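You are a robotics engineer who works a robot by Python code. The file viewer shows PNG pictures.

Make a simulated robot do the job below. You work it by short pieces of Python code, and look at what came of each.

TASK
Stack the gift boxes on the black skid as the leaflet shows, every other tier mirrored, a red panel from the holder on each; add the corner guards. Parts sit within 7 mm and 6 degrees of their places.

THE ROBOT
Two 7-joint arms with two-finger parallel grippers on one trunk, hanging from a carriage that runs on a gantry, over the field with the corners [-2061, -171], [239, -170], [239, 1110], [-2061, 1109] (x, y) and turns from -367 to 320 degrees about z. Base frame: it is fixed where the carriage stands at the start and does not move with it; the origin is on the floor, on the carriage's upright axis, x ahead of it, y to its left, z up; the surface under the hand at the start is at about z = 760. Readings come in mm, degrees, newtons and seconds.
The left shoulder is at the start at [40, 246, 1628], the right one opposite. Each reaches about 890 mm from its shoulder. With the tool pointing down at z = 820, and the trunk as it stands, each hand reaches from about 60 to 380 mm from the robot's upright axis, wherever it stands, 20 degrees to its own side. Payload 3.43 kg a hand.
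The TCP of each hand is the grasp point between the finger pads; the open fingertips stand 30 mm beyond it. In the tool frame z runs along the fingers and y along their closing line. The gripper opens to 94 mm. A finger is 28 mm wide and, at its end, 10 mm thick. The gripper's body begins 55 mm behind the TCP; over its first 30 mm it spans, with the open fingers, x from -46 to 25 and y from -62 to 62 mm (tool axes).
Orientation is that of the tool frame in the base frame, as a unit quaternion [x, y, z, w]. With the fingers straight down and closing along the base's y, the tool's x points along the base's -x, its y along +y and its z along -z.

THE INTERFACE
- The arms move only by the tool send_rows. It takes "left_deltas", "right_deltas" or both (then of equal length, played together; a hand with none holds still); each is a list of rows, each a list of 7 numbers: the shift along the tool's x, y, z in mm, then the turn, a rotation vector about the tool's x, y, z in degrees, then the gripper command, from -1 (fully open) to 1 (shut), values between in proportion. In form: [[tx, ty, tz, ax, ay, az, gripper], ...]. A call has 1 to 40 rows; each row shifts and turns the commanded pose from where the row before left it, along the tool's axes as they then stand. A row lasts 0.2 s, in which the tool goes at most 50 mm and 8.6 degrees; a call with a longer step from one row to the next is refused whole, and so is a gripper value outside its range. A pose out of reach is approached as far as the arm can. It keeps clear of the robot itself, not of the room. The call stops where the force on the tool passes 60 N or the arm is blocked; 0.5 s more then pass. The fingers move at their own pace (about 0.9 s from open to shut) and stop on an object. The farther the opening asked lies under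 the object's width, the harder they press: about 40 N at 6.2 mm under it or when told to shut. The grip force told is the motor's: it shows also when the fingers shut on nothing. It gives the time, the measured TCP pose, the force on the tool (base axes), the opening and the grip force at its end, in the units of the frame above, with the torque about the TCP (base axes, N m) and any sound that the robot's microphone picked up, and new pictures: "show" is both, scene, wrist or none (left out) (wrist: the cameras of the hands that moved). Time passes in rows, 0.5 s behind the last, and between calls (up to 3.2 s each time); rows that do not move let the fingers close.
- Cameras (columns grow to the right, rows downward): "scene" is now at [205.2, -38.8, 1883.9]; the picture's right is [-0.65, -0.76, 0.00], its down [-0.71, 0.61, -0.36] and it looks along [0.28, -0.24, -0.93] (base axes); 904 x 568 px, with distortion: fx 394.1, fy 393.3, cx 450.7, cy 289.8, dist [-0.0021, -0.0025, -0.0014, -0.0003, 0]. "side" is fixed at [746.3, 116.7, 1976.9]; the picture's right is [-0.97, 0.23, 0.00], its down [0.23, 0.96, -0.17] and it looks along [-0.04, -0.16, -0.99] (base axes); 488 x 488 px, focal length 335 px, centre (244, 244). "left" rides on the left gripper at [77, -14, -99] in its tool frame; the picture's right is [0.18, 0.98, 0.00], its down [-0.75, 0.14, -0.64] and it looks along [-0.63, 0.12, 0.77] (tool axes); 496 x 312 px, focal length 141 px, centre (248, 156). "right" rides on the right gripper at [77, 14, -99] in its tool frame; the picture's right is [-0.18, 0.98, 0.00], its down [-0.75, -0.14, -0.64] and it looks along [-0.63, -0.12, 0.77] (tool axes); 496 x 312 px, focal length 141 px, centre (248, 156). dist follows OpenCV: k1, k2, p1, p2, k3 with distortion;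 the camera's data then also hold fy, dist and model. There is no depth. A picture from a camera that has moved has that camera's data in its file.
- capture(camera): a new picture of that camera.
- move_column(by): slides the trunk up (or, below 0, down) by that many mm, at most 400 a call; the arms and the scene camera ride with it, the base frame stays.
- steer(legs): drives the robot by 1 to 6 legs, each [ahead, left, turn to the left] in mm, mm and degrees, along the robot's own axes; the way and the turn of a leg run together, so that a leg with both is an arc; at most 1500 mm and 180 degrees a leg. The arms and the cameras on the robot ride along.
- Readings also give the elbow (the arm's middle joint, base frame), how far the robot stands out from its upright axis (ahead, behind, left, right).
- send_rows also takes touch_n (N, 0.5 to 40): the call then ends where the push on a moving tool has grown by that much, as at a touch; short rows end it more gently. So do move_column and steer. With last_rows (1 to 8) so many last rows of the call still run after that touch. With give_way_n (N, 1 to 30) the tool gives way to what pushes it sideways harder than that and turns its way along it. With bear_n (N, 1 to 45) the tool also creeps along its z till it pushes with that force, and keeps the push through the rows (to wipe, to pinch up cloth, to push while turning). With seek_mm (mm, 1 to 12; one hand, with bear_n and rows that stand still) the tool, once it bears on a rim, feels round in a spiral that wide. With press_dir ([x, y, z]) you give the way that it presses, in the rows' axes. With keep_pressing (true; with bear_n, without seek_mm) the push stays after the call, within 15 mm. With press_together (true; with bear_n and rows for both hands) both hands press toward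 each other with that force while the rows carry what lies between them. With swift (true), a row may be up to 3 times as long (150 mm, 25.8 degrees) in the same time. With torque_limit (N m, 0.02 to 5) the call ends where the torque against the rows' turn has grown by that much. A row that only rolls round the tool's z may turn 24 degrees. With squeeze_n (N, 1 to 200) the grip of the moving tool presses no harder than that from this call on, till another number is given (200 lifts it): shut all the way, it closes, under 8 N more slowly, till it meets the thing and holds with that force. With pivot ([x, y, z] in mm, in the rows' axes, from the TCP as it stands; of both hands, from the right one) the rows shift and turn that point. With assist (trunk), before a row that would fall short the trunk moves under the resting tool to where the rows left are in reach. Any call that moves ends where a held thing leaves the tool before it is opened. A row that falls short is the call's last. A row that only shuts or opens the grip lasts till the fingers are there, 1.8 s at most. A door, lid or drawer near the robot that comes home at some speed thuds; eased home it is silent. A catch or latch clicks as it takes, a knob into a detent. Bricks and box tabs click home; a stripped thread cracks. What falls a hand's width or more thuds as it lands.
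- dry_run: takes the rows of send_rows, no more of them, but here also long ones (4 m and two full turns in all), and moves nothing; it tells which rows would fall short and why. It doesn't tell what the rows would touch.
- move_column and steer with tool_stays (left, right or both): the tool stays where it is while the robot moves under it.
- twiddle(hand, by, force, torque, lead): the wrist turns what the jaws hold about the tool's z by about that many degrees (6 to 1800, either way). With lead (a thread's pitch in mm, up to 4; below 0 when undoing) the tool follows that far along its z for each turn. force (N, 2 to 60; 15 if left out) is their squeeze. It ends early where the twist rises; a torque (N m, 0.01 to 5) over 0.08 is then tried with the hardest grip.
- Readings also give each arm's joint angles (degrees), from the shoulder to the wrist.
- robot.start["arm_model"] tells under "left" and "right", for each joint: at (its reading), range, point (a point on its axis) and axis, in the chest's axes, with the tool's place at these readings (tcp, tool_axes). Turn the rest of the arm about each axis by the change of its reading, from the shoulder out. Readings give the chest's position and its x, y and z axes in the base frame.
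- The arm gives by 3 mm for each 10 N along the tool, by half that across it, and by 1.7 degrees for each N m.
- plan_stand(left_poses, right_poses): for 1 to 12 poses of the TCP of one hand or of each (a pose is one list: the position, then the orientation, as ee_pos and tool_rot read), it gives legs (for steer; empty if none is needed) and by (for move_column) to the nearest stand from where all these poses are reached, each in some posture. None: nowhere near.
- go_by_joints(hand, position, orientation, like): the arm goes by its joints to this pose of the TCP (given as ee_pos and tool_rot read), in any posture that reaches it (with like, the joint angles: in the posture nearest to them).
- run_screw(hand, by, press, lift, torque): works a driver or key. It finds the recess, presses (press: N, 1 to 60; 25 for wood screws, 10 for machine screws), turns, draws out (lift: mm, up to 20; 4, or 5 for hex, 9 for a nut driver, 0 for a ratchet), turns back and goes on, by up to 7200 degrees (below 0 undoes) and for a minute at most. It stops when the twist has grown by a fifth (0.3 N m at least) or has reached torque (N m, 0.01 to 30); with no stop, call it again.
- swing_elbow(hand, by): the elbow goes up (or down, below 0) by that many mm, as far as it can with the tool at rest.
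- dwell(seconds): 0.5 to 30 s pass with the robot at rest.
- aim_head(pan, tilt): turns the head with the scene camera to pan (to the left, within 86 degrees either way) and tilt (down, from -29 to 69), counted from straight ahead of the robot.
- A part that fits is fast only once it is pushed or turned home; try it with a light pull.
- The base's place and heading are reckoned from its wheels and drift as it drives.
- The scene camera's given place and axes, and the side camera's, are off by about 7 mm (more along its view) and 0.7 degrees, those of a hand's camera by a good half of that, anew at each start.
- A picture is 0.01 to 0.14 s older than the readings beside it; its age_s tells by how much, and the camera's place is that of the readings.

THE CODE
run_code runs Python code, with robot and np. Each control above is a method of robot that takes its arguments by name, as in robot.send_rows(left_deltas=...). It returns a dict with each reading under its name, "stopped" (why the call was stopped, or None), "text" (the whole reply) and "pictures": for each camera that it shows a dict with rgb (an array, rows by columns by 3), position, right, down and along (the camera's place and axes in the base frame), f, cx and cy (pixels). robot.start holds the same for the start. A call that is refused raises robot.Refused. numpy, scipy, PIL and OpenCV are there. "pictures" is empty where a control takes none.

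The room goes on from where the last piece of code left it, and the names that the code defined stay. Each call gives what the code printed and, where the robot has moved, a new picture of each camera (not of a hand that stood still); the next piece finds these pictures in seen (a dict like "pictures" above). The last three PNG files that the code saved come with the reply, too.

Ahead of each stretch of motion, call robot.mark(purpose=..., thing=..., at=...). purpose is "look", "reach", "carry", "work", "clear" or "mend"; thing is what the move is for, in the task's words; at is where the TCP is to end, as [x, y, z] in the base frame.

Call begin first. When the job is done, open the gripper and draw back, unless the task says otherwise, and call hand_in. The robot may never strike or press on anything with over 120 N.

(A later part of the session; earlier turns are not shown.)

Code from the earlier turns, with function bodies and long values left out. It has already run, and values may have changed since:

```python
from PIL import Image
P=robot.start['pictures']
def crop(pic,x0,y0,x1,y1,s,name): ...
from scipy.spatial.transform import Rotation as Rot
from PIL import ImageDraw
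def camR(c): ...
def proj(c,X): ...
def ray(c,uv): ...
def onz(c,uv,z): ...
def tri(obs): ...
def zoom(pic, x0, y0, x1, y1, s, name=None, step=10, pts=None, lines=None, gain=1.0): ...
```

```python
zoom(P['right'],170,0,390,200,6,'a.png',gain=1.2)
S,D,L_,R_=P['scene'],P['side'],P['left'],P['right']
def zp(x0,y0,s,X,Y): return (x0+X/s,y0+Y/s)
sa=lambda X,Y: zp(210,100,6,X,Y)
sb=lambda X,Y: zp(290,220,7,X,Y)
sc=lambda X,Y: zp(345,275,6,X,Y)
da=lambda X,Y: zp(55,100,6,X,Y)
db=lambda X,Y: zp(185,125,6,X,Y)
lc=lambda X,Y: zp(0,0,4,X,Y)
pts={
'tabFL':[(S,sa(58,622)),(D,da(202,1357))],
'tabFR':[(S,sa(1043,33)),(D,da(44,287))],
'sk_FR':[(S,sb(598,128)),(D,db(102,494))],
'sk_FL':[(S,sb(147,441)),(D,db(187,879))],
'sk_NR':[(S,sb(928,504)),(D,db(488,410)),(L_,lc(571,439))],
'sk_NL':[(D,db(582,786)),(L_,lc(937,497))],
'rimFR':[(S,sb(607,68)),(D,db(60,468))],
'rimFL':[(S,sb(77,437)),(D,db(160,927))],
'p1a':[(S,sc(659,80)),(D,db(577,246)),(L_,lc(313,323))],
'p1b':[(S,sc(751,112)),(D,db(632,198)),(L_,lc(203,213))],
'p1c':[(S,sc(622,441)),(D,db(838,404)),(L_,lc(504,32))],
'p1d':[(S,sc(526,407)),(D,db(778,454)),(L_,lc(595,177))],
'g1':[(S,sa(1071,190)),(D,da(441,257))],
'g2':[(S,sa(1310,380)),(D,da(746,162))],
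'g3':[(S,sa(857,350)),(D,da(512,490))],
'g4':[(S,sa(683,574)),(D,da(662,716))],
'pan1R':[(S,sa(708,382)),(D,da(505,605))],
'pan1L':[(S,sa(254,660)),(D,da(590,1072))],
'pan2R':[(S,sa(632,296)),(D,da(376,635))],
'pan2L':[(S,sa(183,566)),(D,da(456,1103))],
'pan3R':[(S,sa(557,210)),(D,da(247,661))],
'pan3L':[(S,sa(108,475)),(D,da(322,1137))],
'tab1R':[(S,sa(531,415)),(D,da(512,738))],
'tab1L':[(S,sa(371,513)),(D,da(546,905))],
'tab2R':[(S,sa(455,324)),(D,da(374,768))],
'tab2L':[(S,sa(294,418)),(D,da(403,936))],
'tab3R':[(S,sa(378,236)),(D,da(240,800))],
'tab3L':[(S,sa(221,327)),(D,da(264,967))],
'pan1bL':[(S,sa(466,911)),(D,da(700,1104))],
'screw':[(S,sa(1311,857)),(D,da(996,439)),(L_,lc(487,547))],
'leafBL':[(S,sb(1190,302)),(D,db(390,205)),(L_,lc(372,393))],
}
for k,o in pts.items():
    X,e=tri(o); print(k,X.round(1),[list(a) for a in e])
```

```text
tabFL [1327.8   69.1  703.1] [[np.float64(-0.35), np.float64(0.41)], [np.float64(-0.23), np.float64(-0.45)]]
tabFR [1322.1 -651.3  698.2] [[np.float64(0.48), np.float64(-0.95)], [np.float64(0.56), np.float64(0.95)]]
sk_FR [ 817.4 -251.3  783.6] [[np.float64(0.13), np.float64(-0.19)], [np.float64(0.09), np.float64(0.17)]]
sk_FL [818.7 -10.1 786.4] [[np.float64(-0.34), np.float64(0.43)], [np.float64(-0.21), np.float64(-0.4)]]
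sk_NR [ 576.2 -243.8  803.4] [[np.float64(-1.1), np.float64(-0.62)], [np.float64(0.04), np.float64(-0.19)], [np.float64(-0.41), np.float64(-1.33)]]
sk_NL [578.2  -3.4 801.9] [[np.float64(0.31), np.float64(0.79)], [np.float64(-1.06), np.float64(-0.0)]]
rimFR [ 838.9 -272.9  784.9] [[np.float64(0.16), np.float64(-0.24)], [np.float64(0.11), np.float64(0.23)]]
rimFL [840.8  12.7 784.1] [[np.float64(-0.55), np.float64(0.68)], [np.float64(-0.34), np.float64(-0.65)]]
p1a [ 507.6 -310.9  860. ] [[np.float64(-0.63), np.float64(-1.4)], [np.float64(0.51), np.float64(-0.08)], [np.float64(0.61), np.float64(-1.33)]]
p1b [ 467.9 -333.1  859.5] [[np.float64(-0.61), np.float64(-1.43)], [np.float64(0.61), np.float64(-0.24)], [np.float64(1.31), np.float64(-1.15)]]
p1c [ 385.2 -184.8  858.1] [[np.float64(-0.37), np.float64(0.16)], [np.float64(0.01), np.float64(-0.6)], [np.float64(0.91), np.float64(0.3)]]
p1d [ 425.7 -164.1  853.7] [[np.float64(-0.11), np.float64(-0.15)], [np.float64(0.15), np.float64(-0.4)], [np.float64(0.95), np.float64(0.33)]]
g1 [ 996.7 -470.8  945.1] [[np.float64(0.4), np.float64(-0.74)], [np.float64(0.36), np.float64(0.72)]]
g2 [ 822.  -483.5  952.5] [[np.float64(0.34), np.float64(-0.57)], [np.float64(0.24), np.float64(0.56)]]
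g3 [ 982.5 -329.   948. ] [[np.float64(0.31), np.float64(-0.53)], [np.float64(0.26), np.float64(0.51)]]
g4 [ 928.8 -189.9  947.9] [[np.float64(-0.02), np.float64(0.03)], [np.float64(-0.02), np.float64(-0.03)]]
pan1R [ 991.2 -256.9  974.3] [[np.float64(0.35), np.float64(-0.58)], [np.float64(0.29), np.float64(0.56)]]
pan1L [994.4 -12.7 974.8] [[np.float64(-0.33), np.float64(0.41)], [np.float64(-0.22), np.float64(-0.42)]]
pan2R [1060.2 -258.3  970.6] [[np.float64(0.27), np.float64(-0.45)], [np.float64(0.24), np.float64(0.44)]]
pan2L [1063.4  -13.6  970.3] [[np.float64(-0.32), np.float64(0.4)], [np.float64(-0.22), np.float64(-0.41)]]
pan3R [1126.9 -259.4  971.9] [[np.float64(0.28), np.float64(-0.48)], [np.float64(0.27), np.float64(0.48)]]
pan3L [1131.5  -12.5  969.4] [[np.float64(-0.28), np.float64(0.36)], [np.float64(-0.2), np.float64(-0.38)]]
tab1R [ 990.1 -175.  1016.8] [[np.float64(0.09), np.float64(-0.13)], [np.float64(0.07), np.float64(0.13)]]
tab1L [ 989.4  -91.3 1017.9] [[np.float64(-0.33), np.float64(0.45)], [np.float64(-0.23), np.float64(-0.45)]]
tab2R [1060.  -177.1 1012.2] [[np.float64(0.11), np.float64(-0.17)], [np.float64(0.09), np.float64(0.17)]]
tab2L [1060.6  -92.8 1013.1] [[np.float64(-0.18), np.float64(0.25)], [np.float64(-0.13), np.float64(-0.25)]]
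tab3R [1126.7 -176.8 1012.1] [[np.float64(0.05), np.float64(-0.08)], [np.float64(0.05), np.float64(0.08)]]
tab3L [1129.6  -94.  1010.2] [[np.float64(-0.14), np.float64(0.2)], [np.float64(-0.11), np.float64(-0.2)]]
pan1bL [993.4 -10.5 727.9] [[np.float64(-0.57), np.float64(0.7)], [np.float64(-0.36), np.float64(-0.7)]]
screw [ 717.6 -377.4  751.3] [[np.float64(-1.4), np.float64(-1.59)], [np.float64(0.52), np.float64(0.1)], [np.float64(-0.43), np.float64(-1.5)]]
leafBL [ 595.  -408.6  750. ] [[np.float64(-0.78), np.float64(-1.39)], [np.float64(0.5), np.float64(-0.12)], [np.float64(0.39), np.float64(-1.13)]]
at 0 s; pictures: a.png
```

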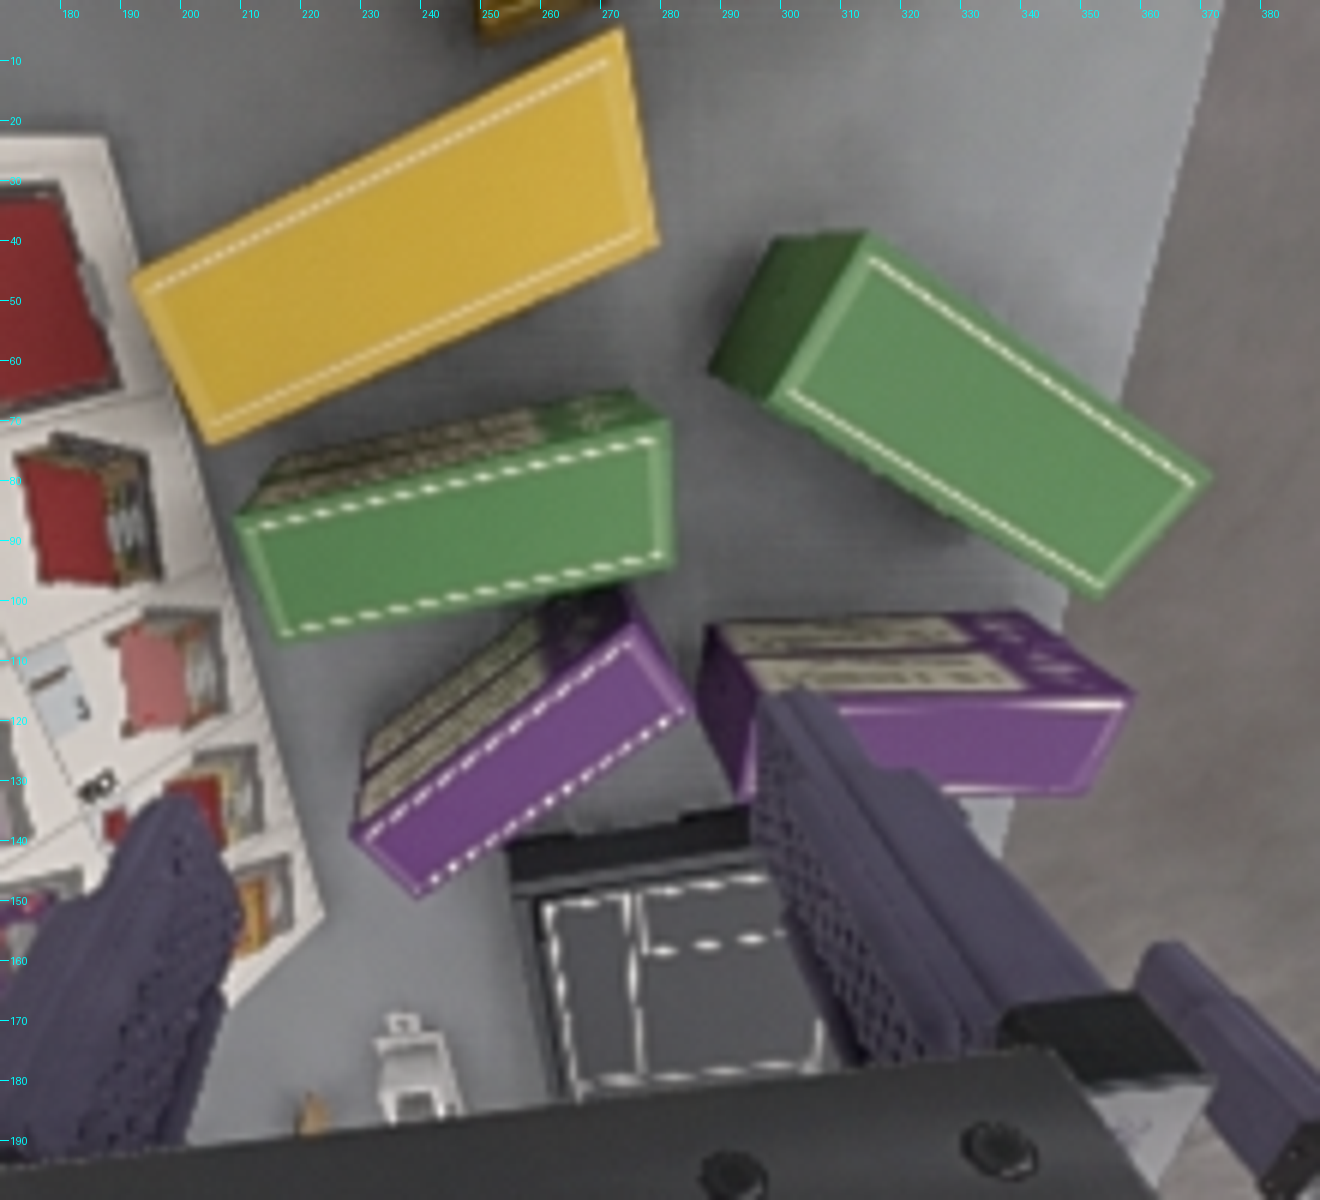

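```python
from scipy.optimize import least_squares
ra=lambda X,Y: zp(170,0,6,X,Y)
def corr(c,d):
    # d: 3 shift (cam axes), 3 rotvec deg (cam axes)
    R=camR(c); c2=dict(c); c2['position']=np.asarray(c['position'],float)+R.T@d[:3]
    R2=(R.T@Rot.from_rotvec(np.radians(d[3:6])).as_matrix()).T
    c2['right'],c2['down'],c2['along']=R2; return c2
def R2d(t): 
    t=np.radians(t); return np.array([[np.cos(t),-np.sin(t)],[np.sin(t),np.cos(t)]])
def loc(pose,uv,z):
    uv=np.atleast_2d(np.asarray(uv,float)); q=uv@R2d(pose[2]).T+np.asarray(pose[:2]); return np.c_[q,np.full(len(q),z) if np.isscalar(z) else z]
# box frame: u along length (towards +y, "left"), v = left of u (towards -x, "near")
FR,NR,NL,FL=(-1,-1),(-1,1),(1,1),(1,-1)
boxobs={
'P1':[('scene',FR,sc(659,80)),('scene',NR,sc(751,112)),('scene',NL,sc(622,441)),('scene',FL,sc(526,407)),
      ('side',FR,db(577,246)),('side',NR,db(632,198)),('side',NL,db(838,404)),('side',FL,db(778,454)),
      ('left',FR,lc(313,323)),('left',NR,lc(203,213)),('left',NL,lc(504,32)),('left',FL,lc(595,177)),
      ('right',FR,ra(418,888)),('right',NR,ra(366,836)),('right',NL,ra(632,640)),('right',FL,ra(685,710))],
'P2':[('scene',FR,sc(397,366)),('scene',NR,sc(447,452)),('scene',NL,sc(100,648)),('scene',FL,sc(55,556)),
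      ('side',FR,db(707,530)),('side',NR,db(785,523)),('side',NL,db(815,818)),('side',FL,db(735,822)),
      ('left',FR,lc(696,326)),('left',NR,lc(698,219)),('left',NL,lc(1057,358)),('left',FL,lc(1024,441)),
      ('right',NL,ra(1123,703)),('right',FL,ra(1083,790))],
'G1':[('scene',FL,sc(643,522)),('scene',NL,sc(711,603)),('scene',FR,sc(970,323)),
      ('side',FR,db(815,152)),('side',NR,db(888,135)),('side',NL,db(972,395)),('side',FL,db(895,413)),
      ('right',FR,ra(283,633)),('right',NR,ra(250,526)),('right',NL,ra(659,437)),('right',FL,ra(665,555))],
'G2':[('scene',FL,sc(231,718)),('scene',FR,sc(633,688)),('scene',NR,sc(641,800)),('scene',NL,sc(235,829)),
      ('right',NR,ra(872,259)),('right',FR,ra(790,391)),('right',FL,ra(1100,587)),('right',NL,ra(1195,484)),
      ('left',FL,lc(1032,200)),('left',NL,lc(1119,98)),('side',FR,db(1003,480))],
'Y1':[('scene',FL,sc(805,712)),('scene',NL,sc(895,788)),
      ('side',FR,db(943,122)),('side',NR,db(1013,95)),('side',NL,db(1147,338)),('side',FL,db(1076,368)),
      ('right',FR,ra(216,427)),('right',NR,ra(151,290)),('right',NL,ra(611,60)),('right',FL,ra(643,231))],
'Y2':[('scene',FR,sc(996,787)),('scene',NR,sc(1078,871)),('scene',NL,sc(784,1174)),('scene',FL,sc(705,1085)),
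      ('side',FR,db(1175,283)),('side',NR,db(1250,263)),('side',NL,db(1352,531))]}
nm={id(S):'scene',id(D):'side',id(L_):'left',id(R_):'right'}
free={k:[(nm[id(c)],uv) for c,uv in o] for k,o in pts.items() if not k.startswith('p1') and not k.startswith('sk_')}
free['screw'].append(('right',ra(403,1024))); free['leafBL'].append(('right',ra(326,914)))
free['tabNL']=[('scene',sc(595,1406))]
skobs=[('scene',(1,-1),sb(598,128)),('side',(1,-1),db(102,494)),('scene',(1,1),sb(147,441)),('side',(1,1),db(187,879)),
 ('scene',(-1,-1),sb(928,504)),('side',(-1,-1),db(488,410)),('left',(-1,-1),lc(571,439)),('right',(-1,-1),ra(546,906)),('side',(-1,1),db(582,786)),('left',(-1,1),lc(937,497))]
class Par:
    def __init__(s,**k): s.d={a:np.atleast_1d(np.array(b,float)) for a,b in k.items()}
    def vec(s,keys=None): return np.concatenate([s.d[k] for k in (keys or s.d)])
    def un(s,v,keys=None):
        o=dict(s.d);i=0
        for k in (keys or s.d): n=len(s.d[k]); o[k]=v[i:i+n]; i+=n
        return o
par=Par(scene=[0]*6,side=[0]*6,left=[0]*6,right=[0]*6,ab=[85,23],zb=855,sk=[695,-127,0,795,120],zt=745,
  P1=[445,-248,120],P2=[490,-50,80],G1=[350,-250,90],G2=[350,-30,50],Y1=[270,-250,100],Y2=[180,-150,95])
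for k,o in free.items():
    par.d[k]=tri([(P[a],b) for a,b in o])[0] if len(o)>1 else onz(P[o[0][0]],o[0][1],745)[0]
SIG={'scene':[4,4,7,.45,.45,.45],'side':[4,4,7,.45,.45,.45],'left':[2.5,2.5,4,.27,.27,.27],'right':[2.5,2.5,4,.27,.27,.27]}
def res(v):
    p=par.un(v); C={k:corr(P[k],p[k]) for k in SIG}; r=[]
    for k in SIG: r+=list(p[k]/SIG[k])
    for b,o in boxobs.items():
        for cn,s,uv in o: r+=list((proj(C[cn],loc(p[b],np.array(s)*p['ab'],p['zb'][0]))[0]-uv)/.35)
    for cn,s,uv in skobs: r+=list((proj(C[cn],loc(p['sk'],np.array(s)*p['sk'][4],p['sk'][3]))[0]-uv)/.35)
    for k,o in free.items():
        for cn,uv in o: r+=list((proj(C[cn],p[k])[0]-uv)/.35)
    for k in ['tabFL','tabFR','tabNL']: r.append((p[k][2]-p['zt'][0])/.3)
    r.append((p['leafBL'][2]-p['zt'][0]-1)/2); r.append((p['pan1bL'][2]-p['zt'][0]-4)/3)
    for grp in (['g1','g2','g3','g4'],['pan1R','pan1L','pan2R','pan2L','pan3R','pan3L'],['tab1R','tab1L','tab2R','tab2L','tab3R','tab3L'],['rimFR','rimFL']):
        z=np.array([p[k][2] for k in grp]); r+=list((z-z.mean())/.5)
    return np.array(r)
sol=least_squares(res,par.vec(),loss='soft_l1'); p=par.un(sol.x)
cov=np.linalg.inv(sol.jac.T@sol.jac); sd=par.un(np.sqrt(np.diag(cov)))
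np.set_printoptions(suppress=True,linewidth=160,precision=2)
for k in p: print(k,p[k],'+-',sd[k])
print(np.sqrt(np.mean(sol.fun**2)))
par.d=p
```

```text
scene [ -0.43   2.03 -12.41   0.24  -0.17  -0.56] +- [2.82 2.9  6.94 0.16 0.17 0.23]
side [-0.83  4.06  7.7   0.37  0.56 -0.31] +- [3.44 4.14 8.11 0.18 0.19 0.24]
left [-3.31  0.94 -2.33 -0.2  -0.36  0.4 ] +- [2.82 2.01 3.1  0.26 0.21 0.22]
right [ 0.21 -0.97  0.74 -0.09  0.   -0.17] +- [2.18 2.15 3.04 0.2  0.19 0.22]
ab [83.79 22.27] +- [0.79 0.24]
zb [873.6] +- [4.45]
sk [ 687.34 -122.35   -0.    821.08  116.82] +- [4.24 2.83 0.28 4.99 1.15]
zt [766.27] +- [6.03]
P1 [ 443.82 -243.8   118.89] +- [2.79 2.48 0.28]
P2 [465.5 -41.2  80.5] +- [2.75 2.66 0.29]
G1 [ 328.95 -250.24   90.52] +- [2.62 2.43 0.34]
G2 [331.12 -35.95  54.3 ] +- [2.52 2.62 0.29]
Y1 [ 235.34 -255.52   99.73] +- [2.79 2.45 0.32]
Y2 [ 144.05 -125.07   92.92] +- [3.17 2.5  0.36]
tabFL [1278.99   74.04  766.27] +- [10.19  5.26  6.04]
tabFR [1276.35 -608.25  766.24] +- [10.63  6.94  6.04]
rimFR [ 825.1  -260.03  822.35] +- [5.5  3.41 5.39]
rimFL [824.61  16.79 822.3 ] +- [5.37 3.69 5.38]
g1 [ 977.67 -447.82  982.93] +- [6.75 4.5  4.02]
g2 [ 811.81 -465.4   982.99] +- [5.33 4.19 4.01]
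g3 [ 964.46 -311.87  983.01] +- [6.47 3.78 4.01]
g4 [ 911.61 -177.69  982.93] +- [5.86 3.34 4.01]
pan1R [ 971.86 -241.32 1009.92] +- [6.45 3.63 3.83]
pan1L [ 973.25   -5.58 1009.94] +- [6.31 3.84 3.82]
pan2R [1036.19 -241.13 1009.89] +- [7.07 3.81 3.82]
pan2L [1037.18   -5.8  1009.88] +- [6.95 4.03 3.83]
pan3R [1100.79 -241.89 1010.04] +- [7.7  4.07 3.83]
pan3L [1101.72   -4.12 1009.98] +- [7.6  4.24 3.83]
tab1R [ 970.88 -162.28 1050.15] +- [6.27 3.49 3.6 ]
tab1L [ 970.04  -81.49 1050.19] +- [6.25 3.6  3.6 ]
tab2R [1035.55 -162.81 1050.07] +- [6.91 3.7  3.6 ]
tab2L [1035.95  -81.83 1050.12] +- [6.86 3.78 3.6 ]
tab3R [1099.26 -161.87 1050.2 ] +- [7.55 3.91 3.61]
tab3L [1100.18  -82.03 1050.12] +- [7.52 3.99 3.61]
pan1bL [970.46  -4.62 771.46] +- [7.02 4.05 6.37]
screw [ 709.1  -370.19  770.31] +- [4.79 3.64 5.83]
leafBL [ 588.97 -401.25  768.3 ] +- [3.97 3.71 5.77]
tabNL [ 92.85  76.44 766.27] +- [3.79 3.56 6.04]
1.7707109562822736
at 0 s; pictures: none, as the robot has not moved
```

```python
C={k:corr(P[k],p[k]) for k in SIG}
for b,o in boxobs.items():
    for cn,s,uv in o:
        e=proj(C[cn],loc(p[b],np.array(s)*p['ab'],p['zb'][0]))[0]-uv
        if np.abs(e).max()>.6: print(b,cn,s,e)
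for cn,s,uv in skobs: print('sk',cn,s,proj(C[cn],loc(p['sk'],np.array(s)*p['sk'][4],p['sk'][3]))[0]-uv)
for k,o in free.items():
    for cn,uv in o:
        e=proj(C[cn],p[k])[0]-uv
        if np.abs(e).max()>.5: print(k,cn,e)
zoom(P['right'],100,90,496,312,3.5,'a.png',gain=1.3,step=20)
zoom(P['side'],300,50,488,290,5,'b.png',gain=1.4)
zoom(P['scene'],400,400,904,568,2.8,'c.png',gain=1.6,step=20)
```

```text
P1 side (1, 1) [-0.73  0.06]
G1 scene (-1, -1) [-7.37 -6.86]
G1 side (1, 1) [-0.09  0.62]
Y1 scene (1, -1) [1.27 0.11]
Y1 scene (1, 1) [ 0.19 -0.77]
Y1 side (-1, -1) [ 0.77 -0.38]
Y1 side (1, 1) [-0.47  0.76]
sk scene (1, -1) [ 0.02 -0.06]
sk side (1, -1) [0.01 0.17]
sk scene (1, 1) [0.18 0.09]
sk side (1, 1) [-0.04  0.05]
sk scene (-1, -1) [0.08 0.24]
sk side (-1, -1) [-0.43 -0.02]
sk left (-1, -1) [-0.19 -0.14]
sk right (-1, -1) [0.22 0.22]
sk side (-1, 1) [0.04 0.24]
sk left (-1, 1) [-0.08  0.11]
at 0 s; pictures: a.png, b.png, c.png
```

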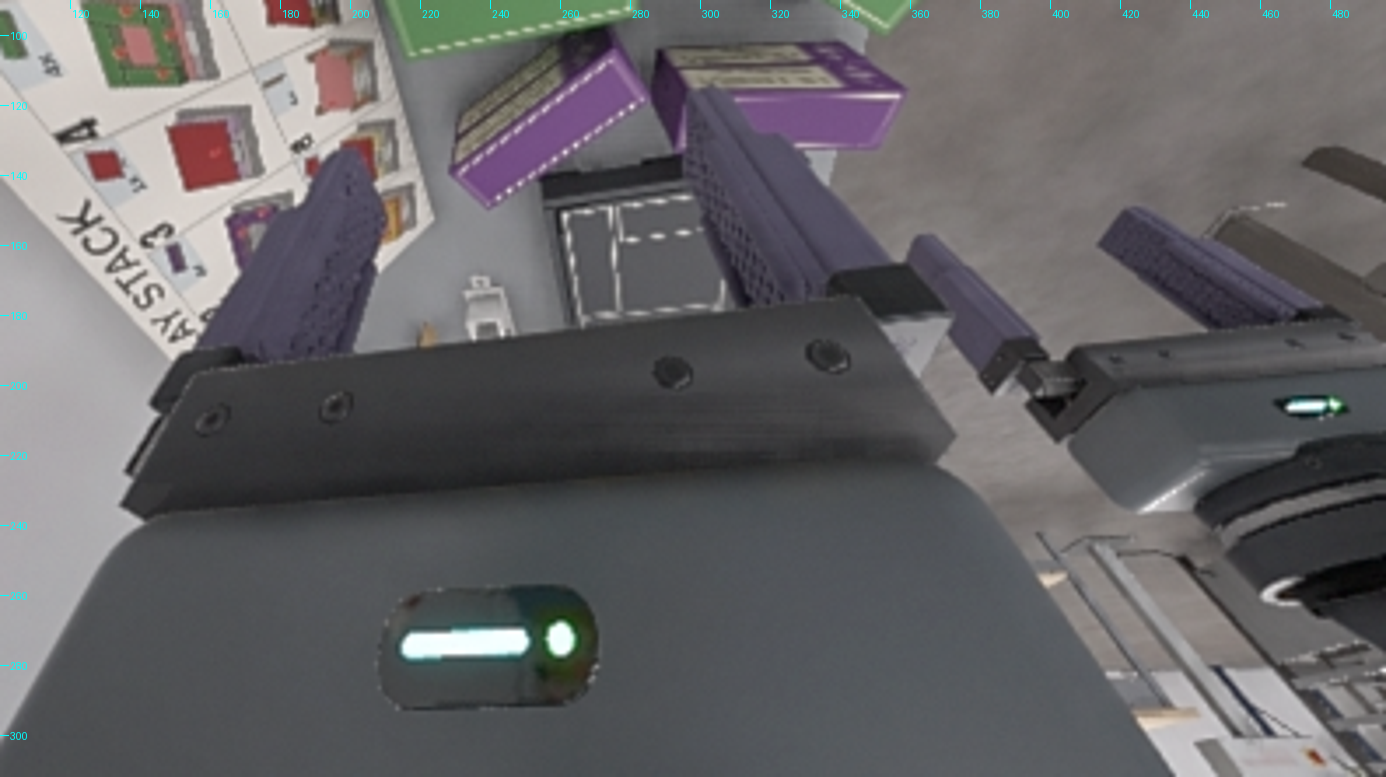

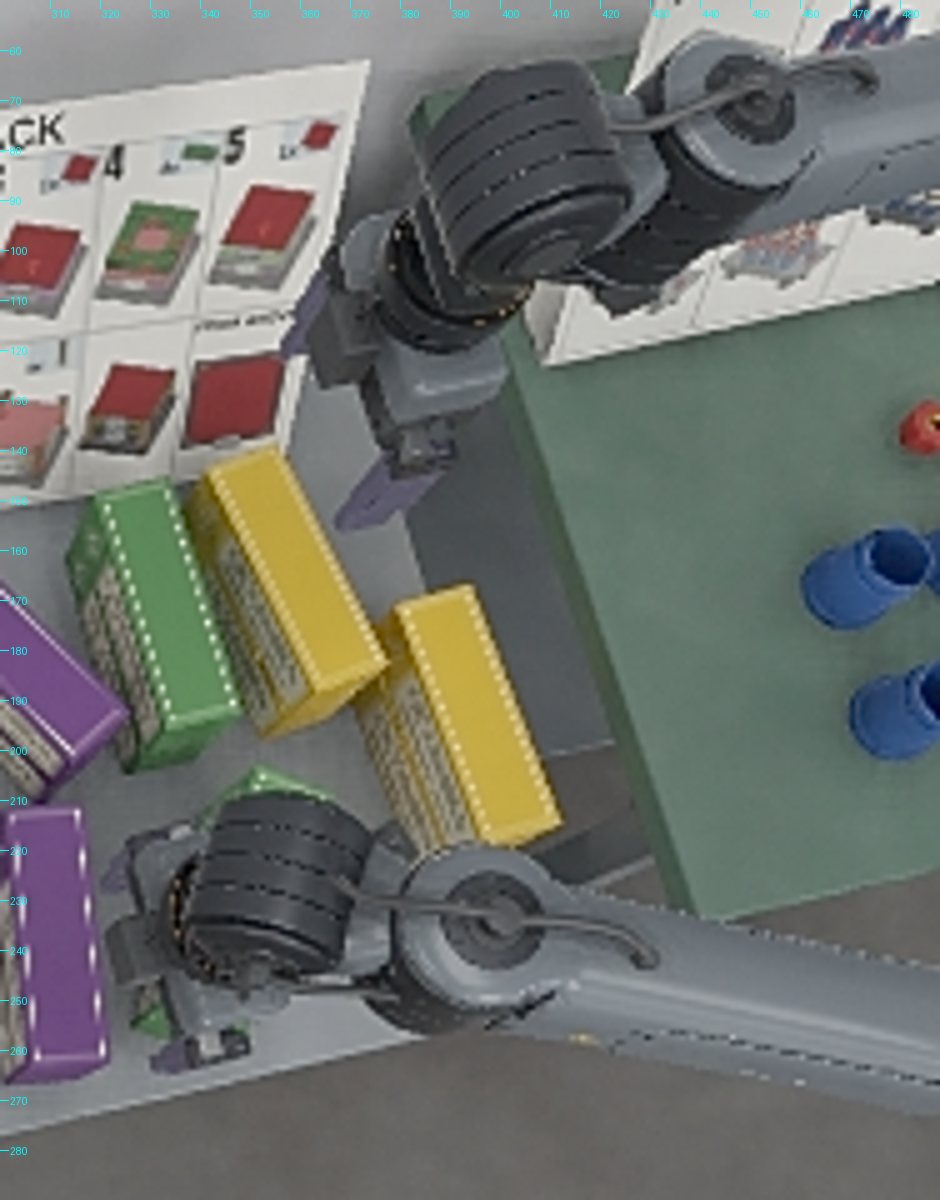

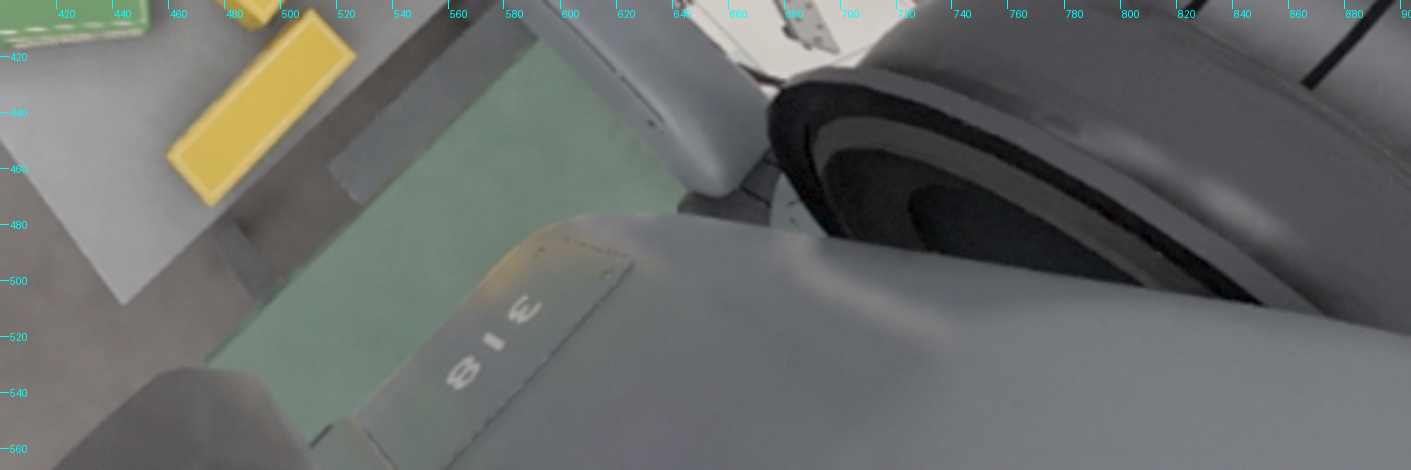

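```python
boxobs['G1']=[o for o in boxobs['G1'] if not (o[0]=='scene' and o[1]==FR)]
sol=least_squares(res,par.vec(),loss='soft_l1'); p=par.un(sol.x); par.d=p
print(np.sqrt(np.mean(sol.fun**2)),{k:p[k] for k in ['scene','side','left','right','zt','zb','sk']})
C={k:corr(P[k],p[k]) for k in SIG}
for uv in [(590,480),(545,525),(575,520),(470,532),(620,495)]:
    d=ray(S,uv)[0]; o=S['position']; print(uv,d,[ (o+d*(x-o[0])/d[0]).round() for x in (90,110,130)])
AM=robot.start['arm_model']
def fk(side,q):
    m=AM[side]; R=np.eye(3); t=np.zeros(3); pts_=[]; ax=[]
    for i in range(7):
        a=np.array(m['axis'][i]); a=a/np.linalg.norm(a); pt=np.array(m['point'][i])
        pts_.append(R@pt+t); ax.append(R@a)
        Ri=Rot.from_rotvec(a*np.radians(q[i]-m['at'][i])).as_matrix()
        t=R@(pt-Ri@pt)+t; R=R@Ri
    return R@np.array(m['tcp'])+t, R@np.array(m['tool_axes']).T, np.array(pts_), np.array(ax)
for s_ in ('left','right'):
    t,R,pp,ax=fk(s_,np.zeros(7)); print(s_,t,'\n',R,'\n',pp,'\n',ax)
def Rdown(yaw):  # fingers down; yaw 0 = start orientation (camera on -x side, closing along y)
    return Rot.from_euler('z',yaw,degrees=True).as_matrix()@np.diag([-1.,1,-1])
def pose(pos,R): return [float(x) for x in pos]+[float(x) for x in Rot.from_matrix(R).as_quat()]
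def Rflat(sg): # tool z=-y, tool y = sg*z
    z=np.array([0,-1.,0]); y=np.array([0,0,sg*1.]); return np.c_[np.cross(y,z),y,z]
for sg in (1,-1):
  for yw in (90,-90):
    r=robot.plan_stand(left_poses=[pose([1100,-122,1030],Rdown(yw)),pose([1100,-122,1110],Rdown(yw)),pose([687,25,875],Rflat(sg))])
    print(sg,yw,r['text'] if isinstance(r,dict) else r)
```

```text
0.6619769188503406 {'scene': array([ -0.03,   2.15, -12.92,   0.24,  -0.18,  -0.52]), 'side': array([-0.96,  3.38,  7.  ,  0.32,  0.56, -0.29]), 'left': array([-3.14,  0.89, -2.22, -0.2 , -0.36,  0.41]), 'right': array([ 0.4 , -0.89,  0.88, -0.06,  0.  , -0.2 ]), 'zt': array([765.6]), 'zb': array([873.18]), 'sk': array([ 687.59, -122.31,   -0.04,  820.52,  116.93])}
(590, 480) [-0.26 -0.18 -0.95] [array([  90., -120., 1457.]), array([ 110., -106., 1531.]), array([ 130.,  -92., 1605.])]
(545, 525) [-0.26 -0.05 -0.97] [array([  90.,  -59., 1451.]), array([ 110.,  -56., 1526.]), array([ 130.,  -52., 1601.])]
(575, 520) [-0.29 -0.1  -0.95] [array([  90.,  -79., 1504.]), array([ 110.,  -72., 1570.]), array([ 130.,  -65., 1636.])]
(470, 532) [-0.17  0.09 -0.98] [array([  90.,   22., 1199.]), array([ 110.,   11., 1318.]), array([ 130.,    1., 1437.])]
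(620, 495) [-0.31 -0.2  -0.93] [array([  90., -114., 1540.]), array([ 110., -101., 1600.]), array([ 130.,  -88., 1660.])]
left [  40.    246.18 -889.97] 
 [[-1.  0. -0.]
 [ 0.  1. -0.]
 [ 0. -0. -1.]] 
 [[  40.    173.2     0.  ]
 [  40.    246.2     0.  ]
 [  39.98  246.21 -101.62]
 [  71.3   246.21 -338.76]
 [  39.96  246.21 -621.81]
 [  39.99  246.19 -699.97]
 [  39.99  246.19 -754.97]] 
 [[ 0. -1.  0.]
 [ 1.  0.  0.]
 [-0.  0.  1.]
 [ 0. -1.  0.]
 [ 1.  0. -0.]
 [ 0. -1. -0.]
 [ 0.  0.  1.]]
right [  40.16 -246.06 -890.03] 
 [[-1.  0.  0.]
 [ 0.  1.  0.]
 [-0.  0. -1.]] 
 [[  40.   -173.2     0.  ]
 [  40.   -246.2     0.  ]
 [  39.95 -246.21 -101.63]
 [  71.31 -246.12 -338.79]
 [  40.14 -246.15 -621.79]
 [  40.13 -246.08 -700.03]
 [  40.14 -246.07 -755.03]] 
 [[ 0. -1.  0.]
 [-1.  0. -0.]
 [ 0.  0. -1.]
 [-0. -1. -0.]
 [-1.  0. -0.]
 [-0. -1. -0.]
 [ 0.  0. -1.]]
1 90 legs: [[239.5, -167.3, 0.0], [0.0, 0.0, -60.0]]
by: -400.0
1 -90 legs: [[239.5, -167.3, 0.0], [0.0, 0.0, -60.0]]
by: -400.0
-1 90 legs: [[239.5, -167.3, 0.0], [0.0, 0.0, -60.0]]
by: -400.0
-1 -90 legs: [[239.5, -167.3, 0.0], [0.0, 0.0, -60.0]]
by: -400.0
at 0 s; pictures: scene, side
```

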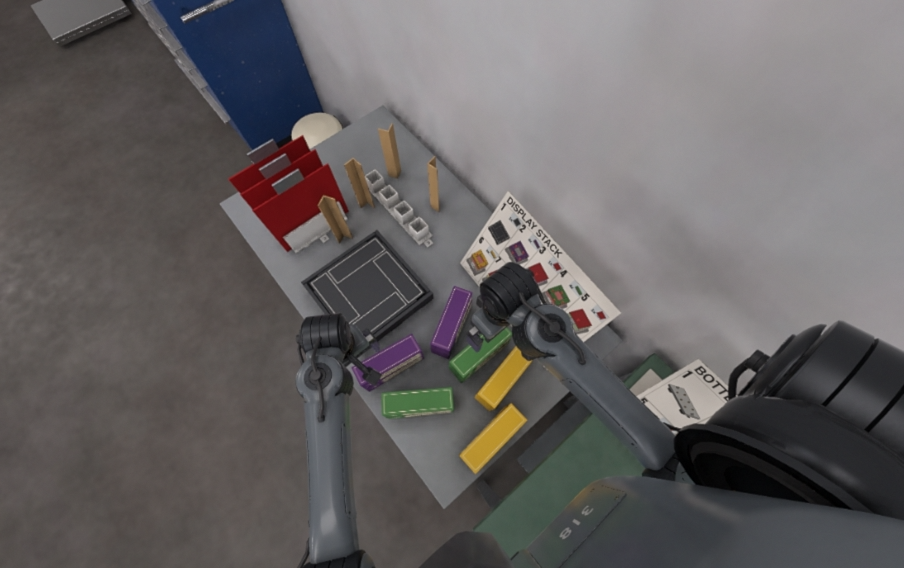

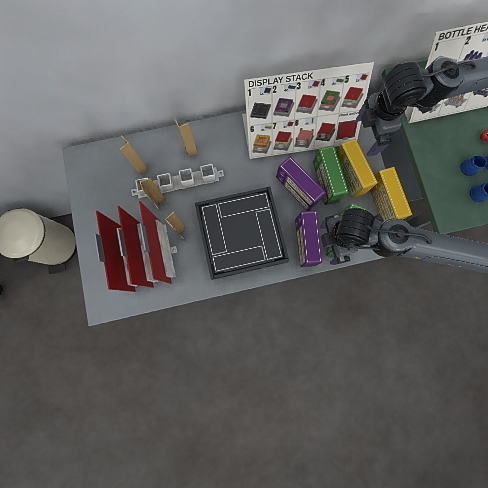

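```python
import time
JP={s_:fk(s_,np.zeros(7)) for s_ in ('left','right')}
def rotm(a,t):
    x,y,z=a;c=np.cos(t);s=np.sin(t);C_=1-c
    return np.array([[c+x*x*C_,x*y*C_-z*s,x*z*C_+y*s],[y*x*C_+z*s,c+y*y*C_,y*z*C_-x*s],[z*x*C_-y*s,z*y*C_+x*s,c+z*z*C_]])
def fk2(side,q):
    t0,R0,pp,ax=JP[side]; R=np.eye(3);t=np.zeros(3);Pn=np.zeros((7,3));An=np.zeros((7,3))
    for i in range(7):
        Pn[i]=R@pp[i]+t;An[i]=R@ax[i];Ri=rotm(ax[i],np.radians(q[i]));t=R@(pp[i]-Ri@pp[i])+t;R=R@Ri
    return R@t0+t,R@R0,Pn,An
RNG=np.array(AM['left']['range'])
def margin(q): return float(np.min(np.minimum(q-RNG[:,0],RNG[:,1]-q)))
def ik(side,pos,R,q0,center=0.0,it=60):
    q=np.array(q0,float); mid=RNG.mean(1); half=(RNG[:,1]-RNG[:,0])/2
    for k in range(it):
        t,Rc,Pn,An=fk2(side,q)
        e=np.r_[(pos-t)/300,Rot.from_matrix(R@Rc.T).as_rotvec()]
        J=np.vstack([np.cross(An,t-Pn).T/300,An.T])
        Ji=J.T@np.linalg.inv(J@J.T+1e-3*np.eye(6)); dq=Ji@e
        if center and k<it-10:
            g=-((q-mid)/half)**5; dq+=center*(np.eye(7)-Ji@J)@g
        m=np.abs(dq).max()
        if m>.35: dq*=.35/m
        q=np.clip(q+np.degrees(dq),RNG[:,0],RNG[:,1])
        if (not center or k>=it-10) and np.linalg.norm(e)<3e-4: break
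    t,Rc,Pn,An=fk2(side,q)
    return q,np.linalg.norm(np.r_[(pos-t),Rot.from_matrix(R@Rc.T).as_rotvec()*300])
def tochest(st,pos,R):
    Rz=rotm((0,0,1),np.radians(st[2])); return Rz.T@(np.array(pos,float)-np.array([st[0],st[1],st[3]])),Rz.T@R
seeds=[[14,-7,-27,71,-4,-87,32],[20,50,0,70,0,-70,0],[0,70,60,60,0,-70,0],[30,40,-40,80,30,-60,0],[-30,50,30,90,0,60,0]]
def best(st,pos,Rs,side='left'):
    b=(-99,None)
    for R in Rs:
        pc,Rc=tochest(st,pos,R)
        for s0 in seeds[:4]:
            q,e=ik(side,pc,Rc,s0,center=.5,it=40)
            m=margin(q) if e<1 else -e/10
            if m>b[0]: b=(m,q)
    return b
tests={'pan3':([1100,-122,1030],[Rdown(90),Rdown(-90)]),'pan3up':([1100,-122,1110],[Rdown(90),Rdown(-90)]),
'lay1':([687,25,877],[Rflat(1),Rflat(-1)]),'lay3':([687,25,995],[Rflat(1),Rflat(-1)]),
'P1':([444,-244,800],[Rdown(119),Rdown(-61)]),'P2':([465,-41,800],[Rdown(80),Rdown(-100)]),'G2':([331,-36,800],[Rdown(54),Rdown(-126)]),'G2up':([331,-36,1000],[Rdown(54),Rdown(-126)]),
'Y1':([235,-255,800],[Rdown(100),Rdown(-80)]),'Y2':([144,-125,800],[Rdown(93),Rdown(-87)]),'Y2up':([144,-125,1020],[Rdown(93),Rdown(-87)]),
'far':([777,-152,855],[Rdown(90),Rdown(-90)]),'rt':([657,-212,855],[Rdown(0),Rdown(180)]),'nr':([597,-92,1020],[Rdown(90),Rdown(-90)]),
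'g1':([978,-448,1000],[Rdown(40),Rdown(-140)]),'gin':([570,0,1070],[Rdown(0),Rdown(180)])}
t0=time.time()
for st in [(239,150,-90,1300),(239,100,-80,1300),(239,100,-65,1300),(239,0,-70,1350),(239,-167,-60,1400)]:
    print(st)
    for k,(pos,Rs) in tests.items():
        m,q=best(st,pos,Rs); print('  ',k,round(m),q.round())
print(time.time()-t0)
```

```text
(239, 150, -90, 1300)
   pan3 21 [-45. 115. -31.  48. -20.  59. -86.]
   pan3up 27 [-35. 120. -38.  48. -29.  64. -92.]
   lay1 14 [-51.  -9.  54. 100. -55.  45. -91.]
   lay3 4 [-51. -19.  70. 122. -61.  40. -74.]
   P1 18 [  65.   41. -100.  100.  -66.  -23.   -5.]
   P2 15 [-32.  24. -31. 129.  63. -91. 145.]
   G2 19 [-27.  15. -31. 125. -27. -95.  25.]
   G2up -9 [ -11.   15.  -47.  144.    3. -115.   10.]
   Y1 17 [  7.  -5. -33.  90.  -3. -98.  46.]
   Y2 16 [  3.  -3. -57.  95.   5. -99.  55.]
   Y2up -12 [  12.  -14.  -56.  117.    4. -115. -123.]
   far 23 [-43. 101.  -1. 104. -45.  -2. -72.]
   rt 15 [ 51.  74. -77. 107. -69. -17.  28.]
   nr -5 [-10. 117.  -9. 144. -57.  -2. -31.]
   g1 -7 [ 74.  44.  11.   4.  -1. -83. -91.]
   gin -16 [ -15.  -23.   42.  144.  -11. -115. -131.]
(239, 100, -80, 1300)
   pan3 15 [  58.   51.   16.   24.   66. -100.   53.]
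   pan3up -1 [  44.   49.   41.   54.   -7. -115.  -64.]
   lay1 15 [-51.  -2.  50.  99. -59.  45.  87.]
   lay3 11 [-52. -12.  65. 122. -63.  40. -76.]
   P1 17 [  67.   32. -105.  101.  -67.  -24.   -4.]
   P2 14 [-28.  29. -42. 130.  64. -91. 146.]
   G2 19 [-25.  19. -40. 125. -32. -95.  29.]
   G2up -9 [  -9.   16.  -58.  144.    1. -115.   12.]
   Y1 17 [  5.  -6. -43.  90.  -8. -98.  51.]
   Y2 16 [  1.  -3. -66.  96.  -2. -99.  61.]
   Y2up -13 [   8.  -16.  -66.  117.    2. -115. -121.]
   far 7 [  -1.    1.   37.  108.    4. -108.  -51.]
   rt 15 [ 64.  66. -91. 108. -69. -17.  29.]
   nr -13 [ -15.    9.   12.  144.   14. -115.  -30.]
   g1 -5 [ 77.  33.   7.   4.  -1. -83.  89.]
   gin -17 [ -20.  -23.   34.  144.  -13. -115. -133.]
(239, 100, -65, 1300)
   pan3 20 [ 66.  40.  19.  22. -30. -95. -39.]
   pan3up 14 [  78.   36.    0.   18.   40. -101.   80.]
   lay1 22 [-44.   8.  37. 102. -55.  37.  91.]
   lay3 20 [-46.   1.  51. 124. -60.  30. 108.]
   P1 17 [  70.   14. -107.   88.  -67.  -19.  -13.]
   P2 18 [-23.  22. -37. 126.  27. -95. -20.]
   G2 18 [ -9.  22. -63. 121.  10. -97.  -5.]
   G2up -13 [  -6.    7.  -59.  144.   -2. -115.    0.]
   Y1 10 [ 10. -13. -55.  80.   3. -96.  38.]
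   Y2 15 [  3.  -8. -74.  89.   1. -98.  51.]
   Y2up -11 [   9.  -20.  -75.  111.    6. -115.   49.]
   far 8 [   8.    3.   18.   98.    1. -107.  -43.]
   rt 16 [  77.   43. -104.   95.  -68.  -12.   26.]
   nr -17 [   1.    9.   -6.  142.   11. -115.  -26.]
   g1 -10 [ 80.  15.   2.   3.  -0. -82.  91.]
   gin -17 [ -10.    2.    3.  144.    2. -115. -118.]
(239, 0, -70, 1350)
   pan3 13 [  46.   43.   22.   37.   59. -102.   55.]
   pan3up 1 [  41.   41.   42.   59.   -9. -114.  -68.]
   lay1 14 [-52.  14.  36.  83. -60.  58.  77.]
   lay3 9 [-57.   1.  56. 108. -67.  49.  91.]
   P1 24 [-15.   8. -28. 108.   5. -91.  33.]
   P2 19 [-28.  44. -34. 125. -45. -71.  66.]
   G2 24 [ -7.  34. -70. 120. -40. -84.  57.]
   G2up -5 [ -10.   33.  -75.  144.   -4. -115.   26.]
   Y1 23 [ -0.   0. -60.  92.   2. -92.  48.]
   Y2 23 [ -0.   2. -83.  94.   1. -92.  66.]
   Y2up -8 [   1.   -7.  -83.  120.   -0. -115.   66.]
   far 14 [  -5.   -4.   35.  107.    1. -101.  -57.]
   rt 19 [ 51.  62. -86. 109. -65. -26.  20.]
   nr -6 [ -34.   10.    6.  144.   23. -115.  -39.]
   g1 -2 [ 73.  25.   7.   6.  -0. -80. -95.]
   gin -25 [  84.  -23.  147.  144.  -84. -113. -172.]
(239, -167, -60, 1400)
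   pan3 24 [ 37.  48.  46.  33. -60. -91. -32.]
   pan3up 5 [  35.   39.   49.   59.  -16. -110.  -74.]
   lay1 20 [-46.  41.  -0.  51. -49.  92.  69.]
   lay3 0 [-66.  30.  36.  80. -68.  76.  69.]
   P1 33 [-21.  29. -38. 111. -33. -74.  77.]
   P2 26 [-18.  63. -78. 118.  12. -54.  35.]
   G2 33 [-21.  42. -92. 111.  51. -60. -21.]
   G2up -3 [ -10.   48.  -92.  144.  -51. -105.   75.]
   Y1 33 [ -5.  13. -86.  97.  29. -82.  37.]
   Y2 31 [   3.    9. -113.   93.    8.  -84.   77.]
   Y2up -3 [  -7.    7. -103.  124.  -17. -115.   91.]
   far 19 [-10.  -4.  33. 103.  46. -93.  70.]
   rt 27 [ 10.  67. -56. 114. -57. -38.  -4.]
   nr -7 [  59.  -23.  147.  144.  -84. -104.  -86.]
   g1 28 [ 52.  25.  15.  32. -56. -86. -53.]
   gin -16 [ -64.  -18.   28.  144.   64. -110.  -31.]
13.193742752075195
at 0 s; pictures: none, as the robot has not moved
```

```python
def RxV(t): c,s=np.cos(t),np.sin(t);o=np.ones_like(t);z=0*t; return np.stack([np.stack([o,z,z],-1),np.stack([z,c,-s],-1),np.stack([z,s,c],-1)],-2)
def RyV(t): c,s=np.cos(t),np.sin(t);o=np.ones_like(t);z=0*t; return np.stack([np.stack([c,z,s],-1),np.stack([z,o,z],-1),np.stack([-s,z,c],-1)],-2)
def RzV(t): c,s=np.cos(t),np.sin(t);o=np.ones_like(t);z=0*t; return np.stack([np.stack([c,-s,z],-1),np.stack([s,c,z],-1),np.stack([z,z,o],-1)],-2)
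_q7=np.radians(np.arange(-172,173,4.)); _q6=np.radians(np.arange(-115,116,5.))
_M=np.einsum('aji,bkj->abik',RzV(_q7),RyV(-_q6))   # R7^T R6^T
SH=np.array([40,246.2,0.]); LU=np.hypot(31.3,338.8); LF=np.hypot(31.3,283.); A0=np.arctan2(31.3,338.8)+np.arctan2(31.3,283.)
def _part(R15,W):
    P5=W+78.2*R15[...,:,2]; v=np.einsum('...ji,...j->...i',R15,SH-P5); d=np.linalg.norm(v,axis=-1)
    c=(d*d-LU**2-LF**2)/(2*LU*LF); q4=np.arccos(np.clip(c,-1,1))+A0
    wx=31.3+(-31.3*np.cos(q4)+338.8*np.sin(q4)); wz=283.+(31.3*np.sin(q4)+338.8*np.cos(q4))
    return P5,v,q4,wx,wz,np.abs(c)<=1
def ikall(pos,R):
    # left arm, chest frame; returns all sampled solutions, elbow, P5, W
    Rh=R@np.diag([-1.,1,-1]); W=pos-190*R[:,2]
    R15=Rh@_M; P5,v,q4,wx,wz,ok=_part(R15,W); g=v[...,0]-wx
    i,j=np.nonzero((g[:,:-1]*g[:,1:]<0)&ok[:,:-1]&ok[:,1:])
    if len(i)==0: return None
    q6=_q6[j]+(_q6[1]-_q6[0])*g[i,j]/(g[i,j]-g[i,j+1]); q7=_q7[i]
    R15=Rh@np.swapaxes(RzV(q7),1,2)@RyV(q6); P5,v,q4,wx,wz,ok=_part(R15,W)
    q5=np.arctan2(v[:,1]*np.sign(wz),v[:,2]*np.sign(wz))
    R13=R15@RxV(-q5)@RyV(q4)
    q2=np.arcsin(np.clip(-R13[:,1,2],-1,1)); q1=-np.arctan2(R13[:,0,2],R13[:,2,2]); q3=np.arctan2(R13[:,1,0],R13[:,1,1])
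    Q=np.degrees(np.c_[q1,q2,q3,q4,q5,q6,q7]); Q2=Q.copy(); wr=lambda a:(a+180)%360-180
    Q2[:,0]=wr(Q[:,0]+180);Q2[:,1]=180-Q[:,1];Q2[:,2]=wr(Q[:,2]+180)
    E=SH+R13@np.array([31.3,0,-338.8])
    return np.r_[Q,Q2],np.r_[E,E],np.r_[P5,P5],W
def trunkd(X,zb=-350):
    lo=np.array([-111,-173,zb]);hi=np.array([111,173,400]); return np.linalg.norm(np.maximum(np.maximum(lo-X,X-hi),0),axis=-1)
def best2(st,pos,Rs,q2max=100,zb=-350):
    b=(-99,None,None)
    for R in Rs:
        pc,Rc=tochest(st,pos,R); o=ikall(pc,Rc)
        if o is None: continue
        Q,E,P5,W=o; m=np.minimum(Q-RNG[:,0],RNG[:,1]-Q).min(1); m=np.minimum(m,q2max+15-Q[:,1]); m=np.minimum(m,Q[:,3]-12)
        cl=np.min([trunkd(E+(P5-E)*a,zb) for a in (0,.25,.5,.75,1)]+[trunkd(SH+(E-SH)*.6,zb)+20]+[np.full(len(E),trunkd(W,zb))],axis=0)-55
        m=np.minimum(m,cl/3); k=m.argmax()
        if m[k]>b[0]: b=(m[k],Q[k],R)
    return b
t,R,_,_=fk2('left',AM['left']['at']); o=ikall(t,R); k=np.abs(o[0]-AM['left']['at']).sum(1).argmin(); print(o[0][k])
tests['G2up']=([380,-50,940],tests['G2up'][1]); tests['Y2up']=([144,-125,940],tests['Y2up'][1])
tests['nr']=([597,-92,1040],tests['nr'][1]); tests['pan3up']=([1100,-122,1100],tests['pan3up'][1])
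t0=time.time(); out=[]
for y0 in (-167,-100,-50,0,50,100):
  for h in (-110,-100,-90,-80,-70,-60,-50):
    for z in (1380,1420,1460,1500):
        st=(239,y0,h,z); ms={}
        for k,(pos,Rs) in tests.items():
            ms[k]=best2(st,pos,Rs)[0]
            if ms[k]<-50 and k=='pan3': break
        kk=sorted(ms,key=ms.get); out.append((ms[kk[0]],st,[(a,round(ms[a])) for a in kk[:4]]))
out.sort(key=lambda a:-a[0])
for o in out[:15]: print(o)
print(time.time()-t0)
```

```text
[ 14.13  -7.12 -27.04  70.99  -4.11 -86.78  32.  ]
(np.float64(-18.333333333333332), (239, -167, -70, 1380), [('G2up', -18), ('Y2up', -18), ('gin', -15), ('nr', -15)])
(np.float64(-18.333333333333332), (239, -167, -60, 1380), [('Y2up', -18), ('gin', -18), ('G2up', -16), ('nr', -14)])
(np.float64(-18.333333333333332), (239, -167, -50, 1380), [('Y2up', -18), ('gin', -18), ('G2up', -15), ('nr', -11)])
(np.float64(-18.333333333333332), (239, -100, -80, 1380), [('G2up', -18), ('Y2up', -18), ('gin', -18), ('nr', -16)])
(np.float64(-18.333333333333332), (239, -100, -80, 1420), [('G2up', -18), ('Y2up', -18), ('Y2', -14), ('gin', -13)])
(np.float64(-18.333333333333332), (239, -50, -90, 1420), [('G2up', -18), ('Y2up', -18), ('gin', -13), ('nr', -10)])
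(np.float64(-18.333333333333332), (239, -50, -80, 1460), [('G2up', -18), ('Y2up', -18), ('gin', -10), ('Y2', -5)])
(np.float64(-18.333333333333332), (239, 0, -100, 1380), [('G2up', -18), ('gin', -18), ('nr', -15), ('G2', -11)])
(np.float64(-18.333333333333332), (239, 0, -90, 1460), [('G2up', -18), ('Y2up', -14), ('gin', -10), ('nr', -2)])
(np.float64(-18.333333333333332), (239, 50, -110, 1380), [('G2up', -18), ('gin', -17), ('nr', -12), ('G2', -9)])
(np.float64(-18.67891163952359), (239, -50, -90, 1380), [('gin', -19), ('G2up', -18), ('Y2up', -18), ('nr', -16)])
(np.float64(-18.879497644288655), (239, -167, -70, 1420), [('nr', -19), ('G2up', -18), ('Y2up', -18), ('gin', -11)])
(np.float64(-19.214654873371785), (239, 100, -110, 1380), [('gin', -19), ('G2up', -15), ('nr', -10), ('G2', -5)])
(np.float64(-20.699619911599513), (239, -100, -70, 1380), [('gin', -21), ('G2up', -18), ('Y2up', -18), ('nr', -15)])
(np.float64(-20.75169577929671), (239, 50, -100, 1380), [('gin', -21), ('G2up', -18), ('nr', -13), ('G2', -9)])
10.740609407424927
at 0 s; pictures: none, as the robot has not moved
```

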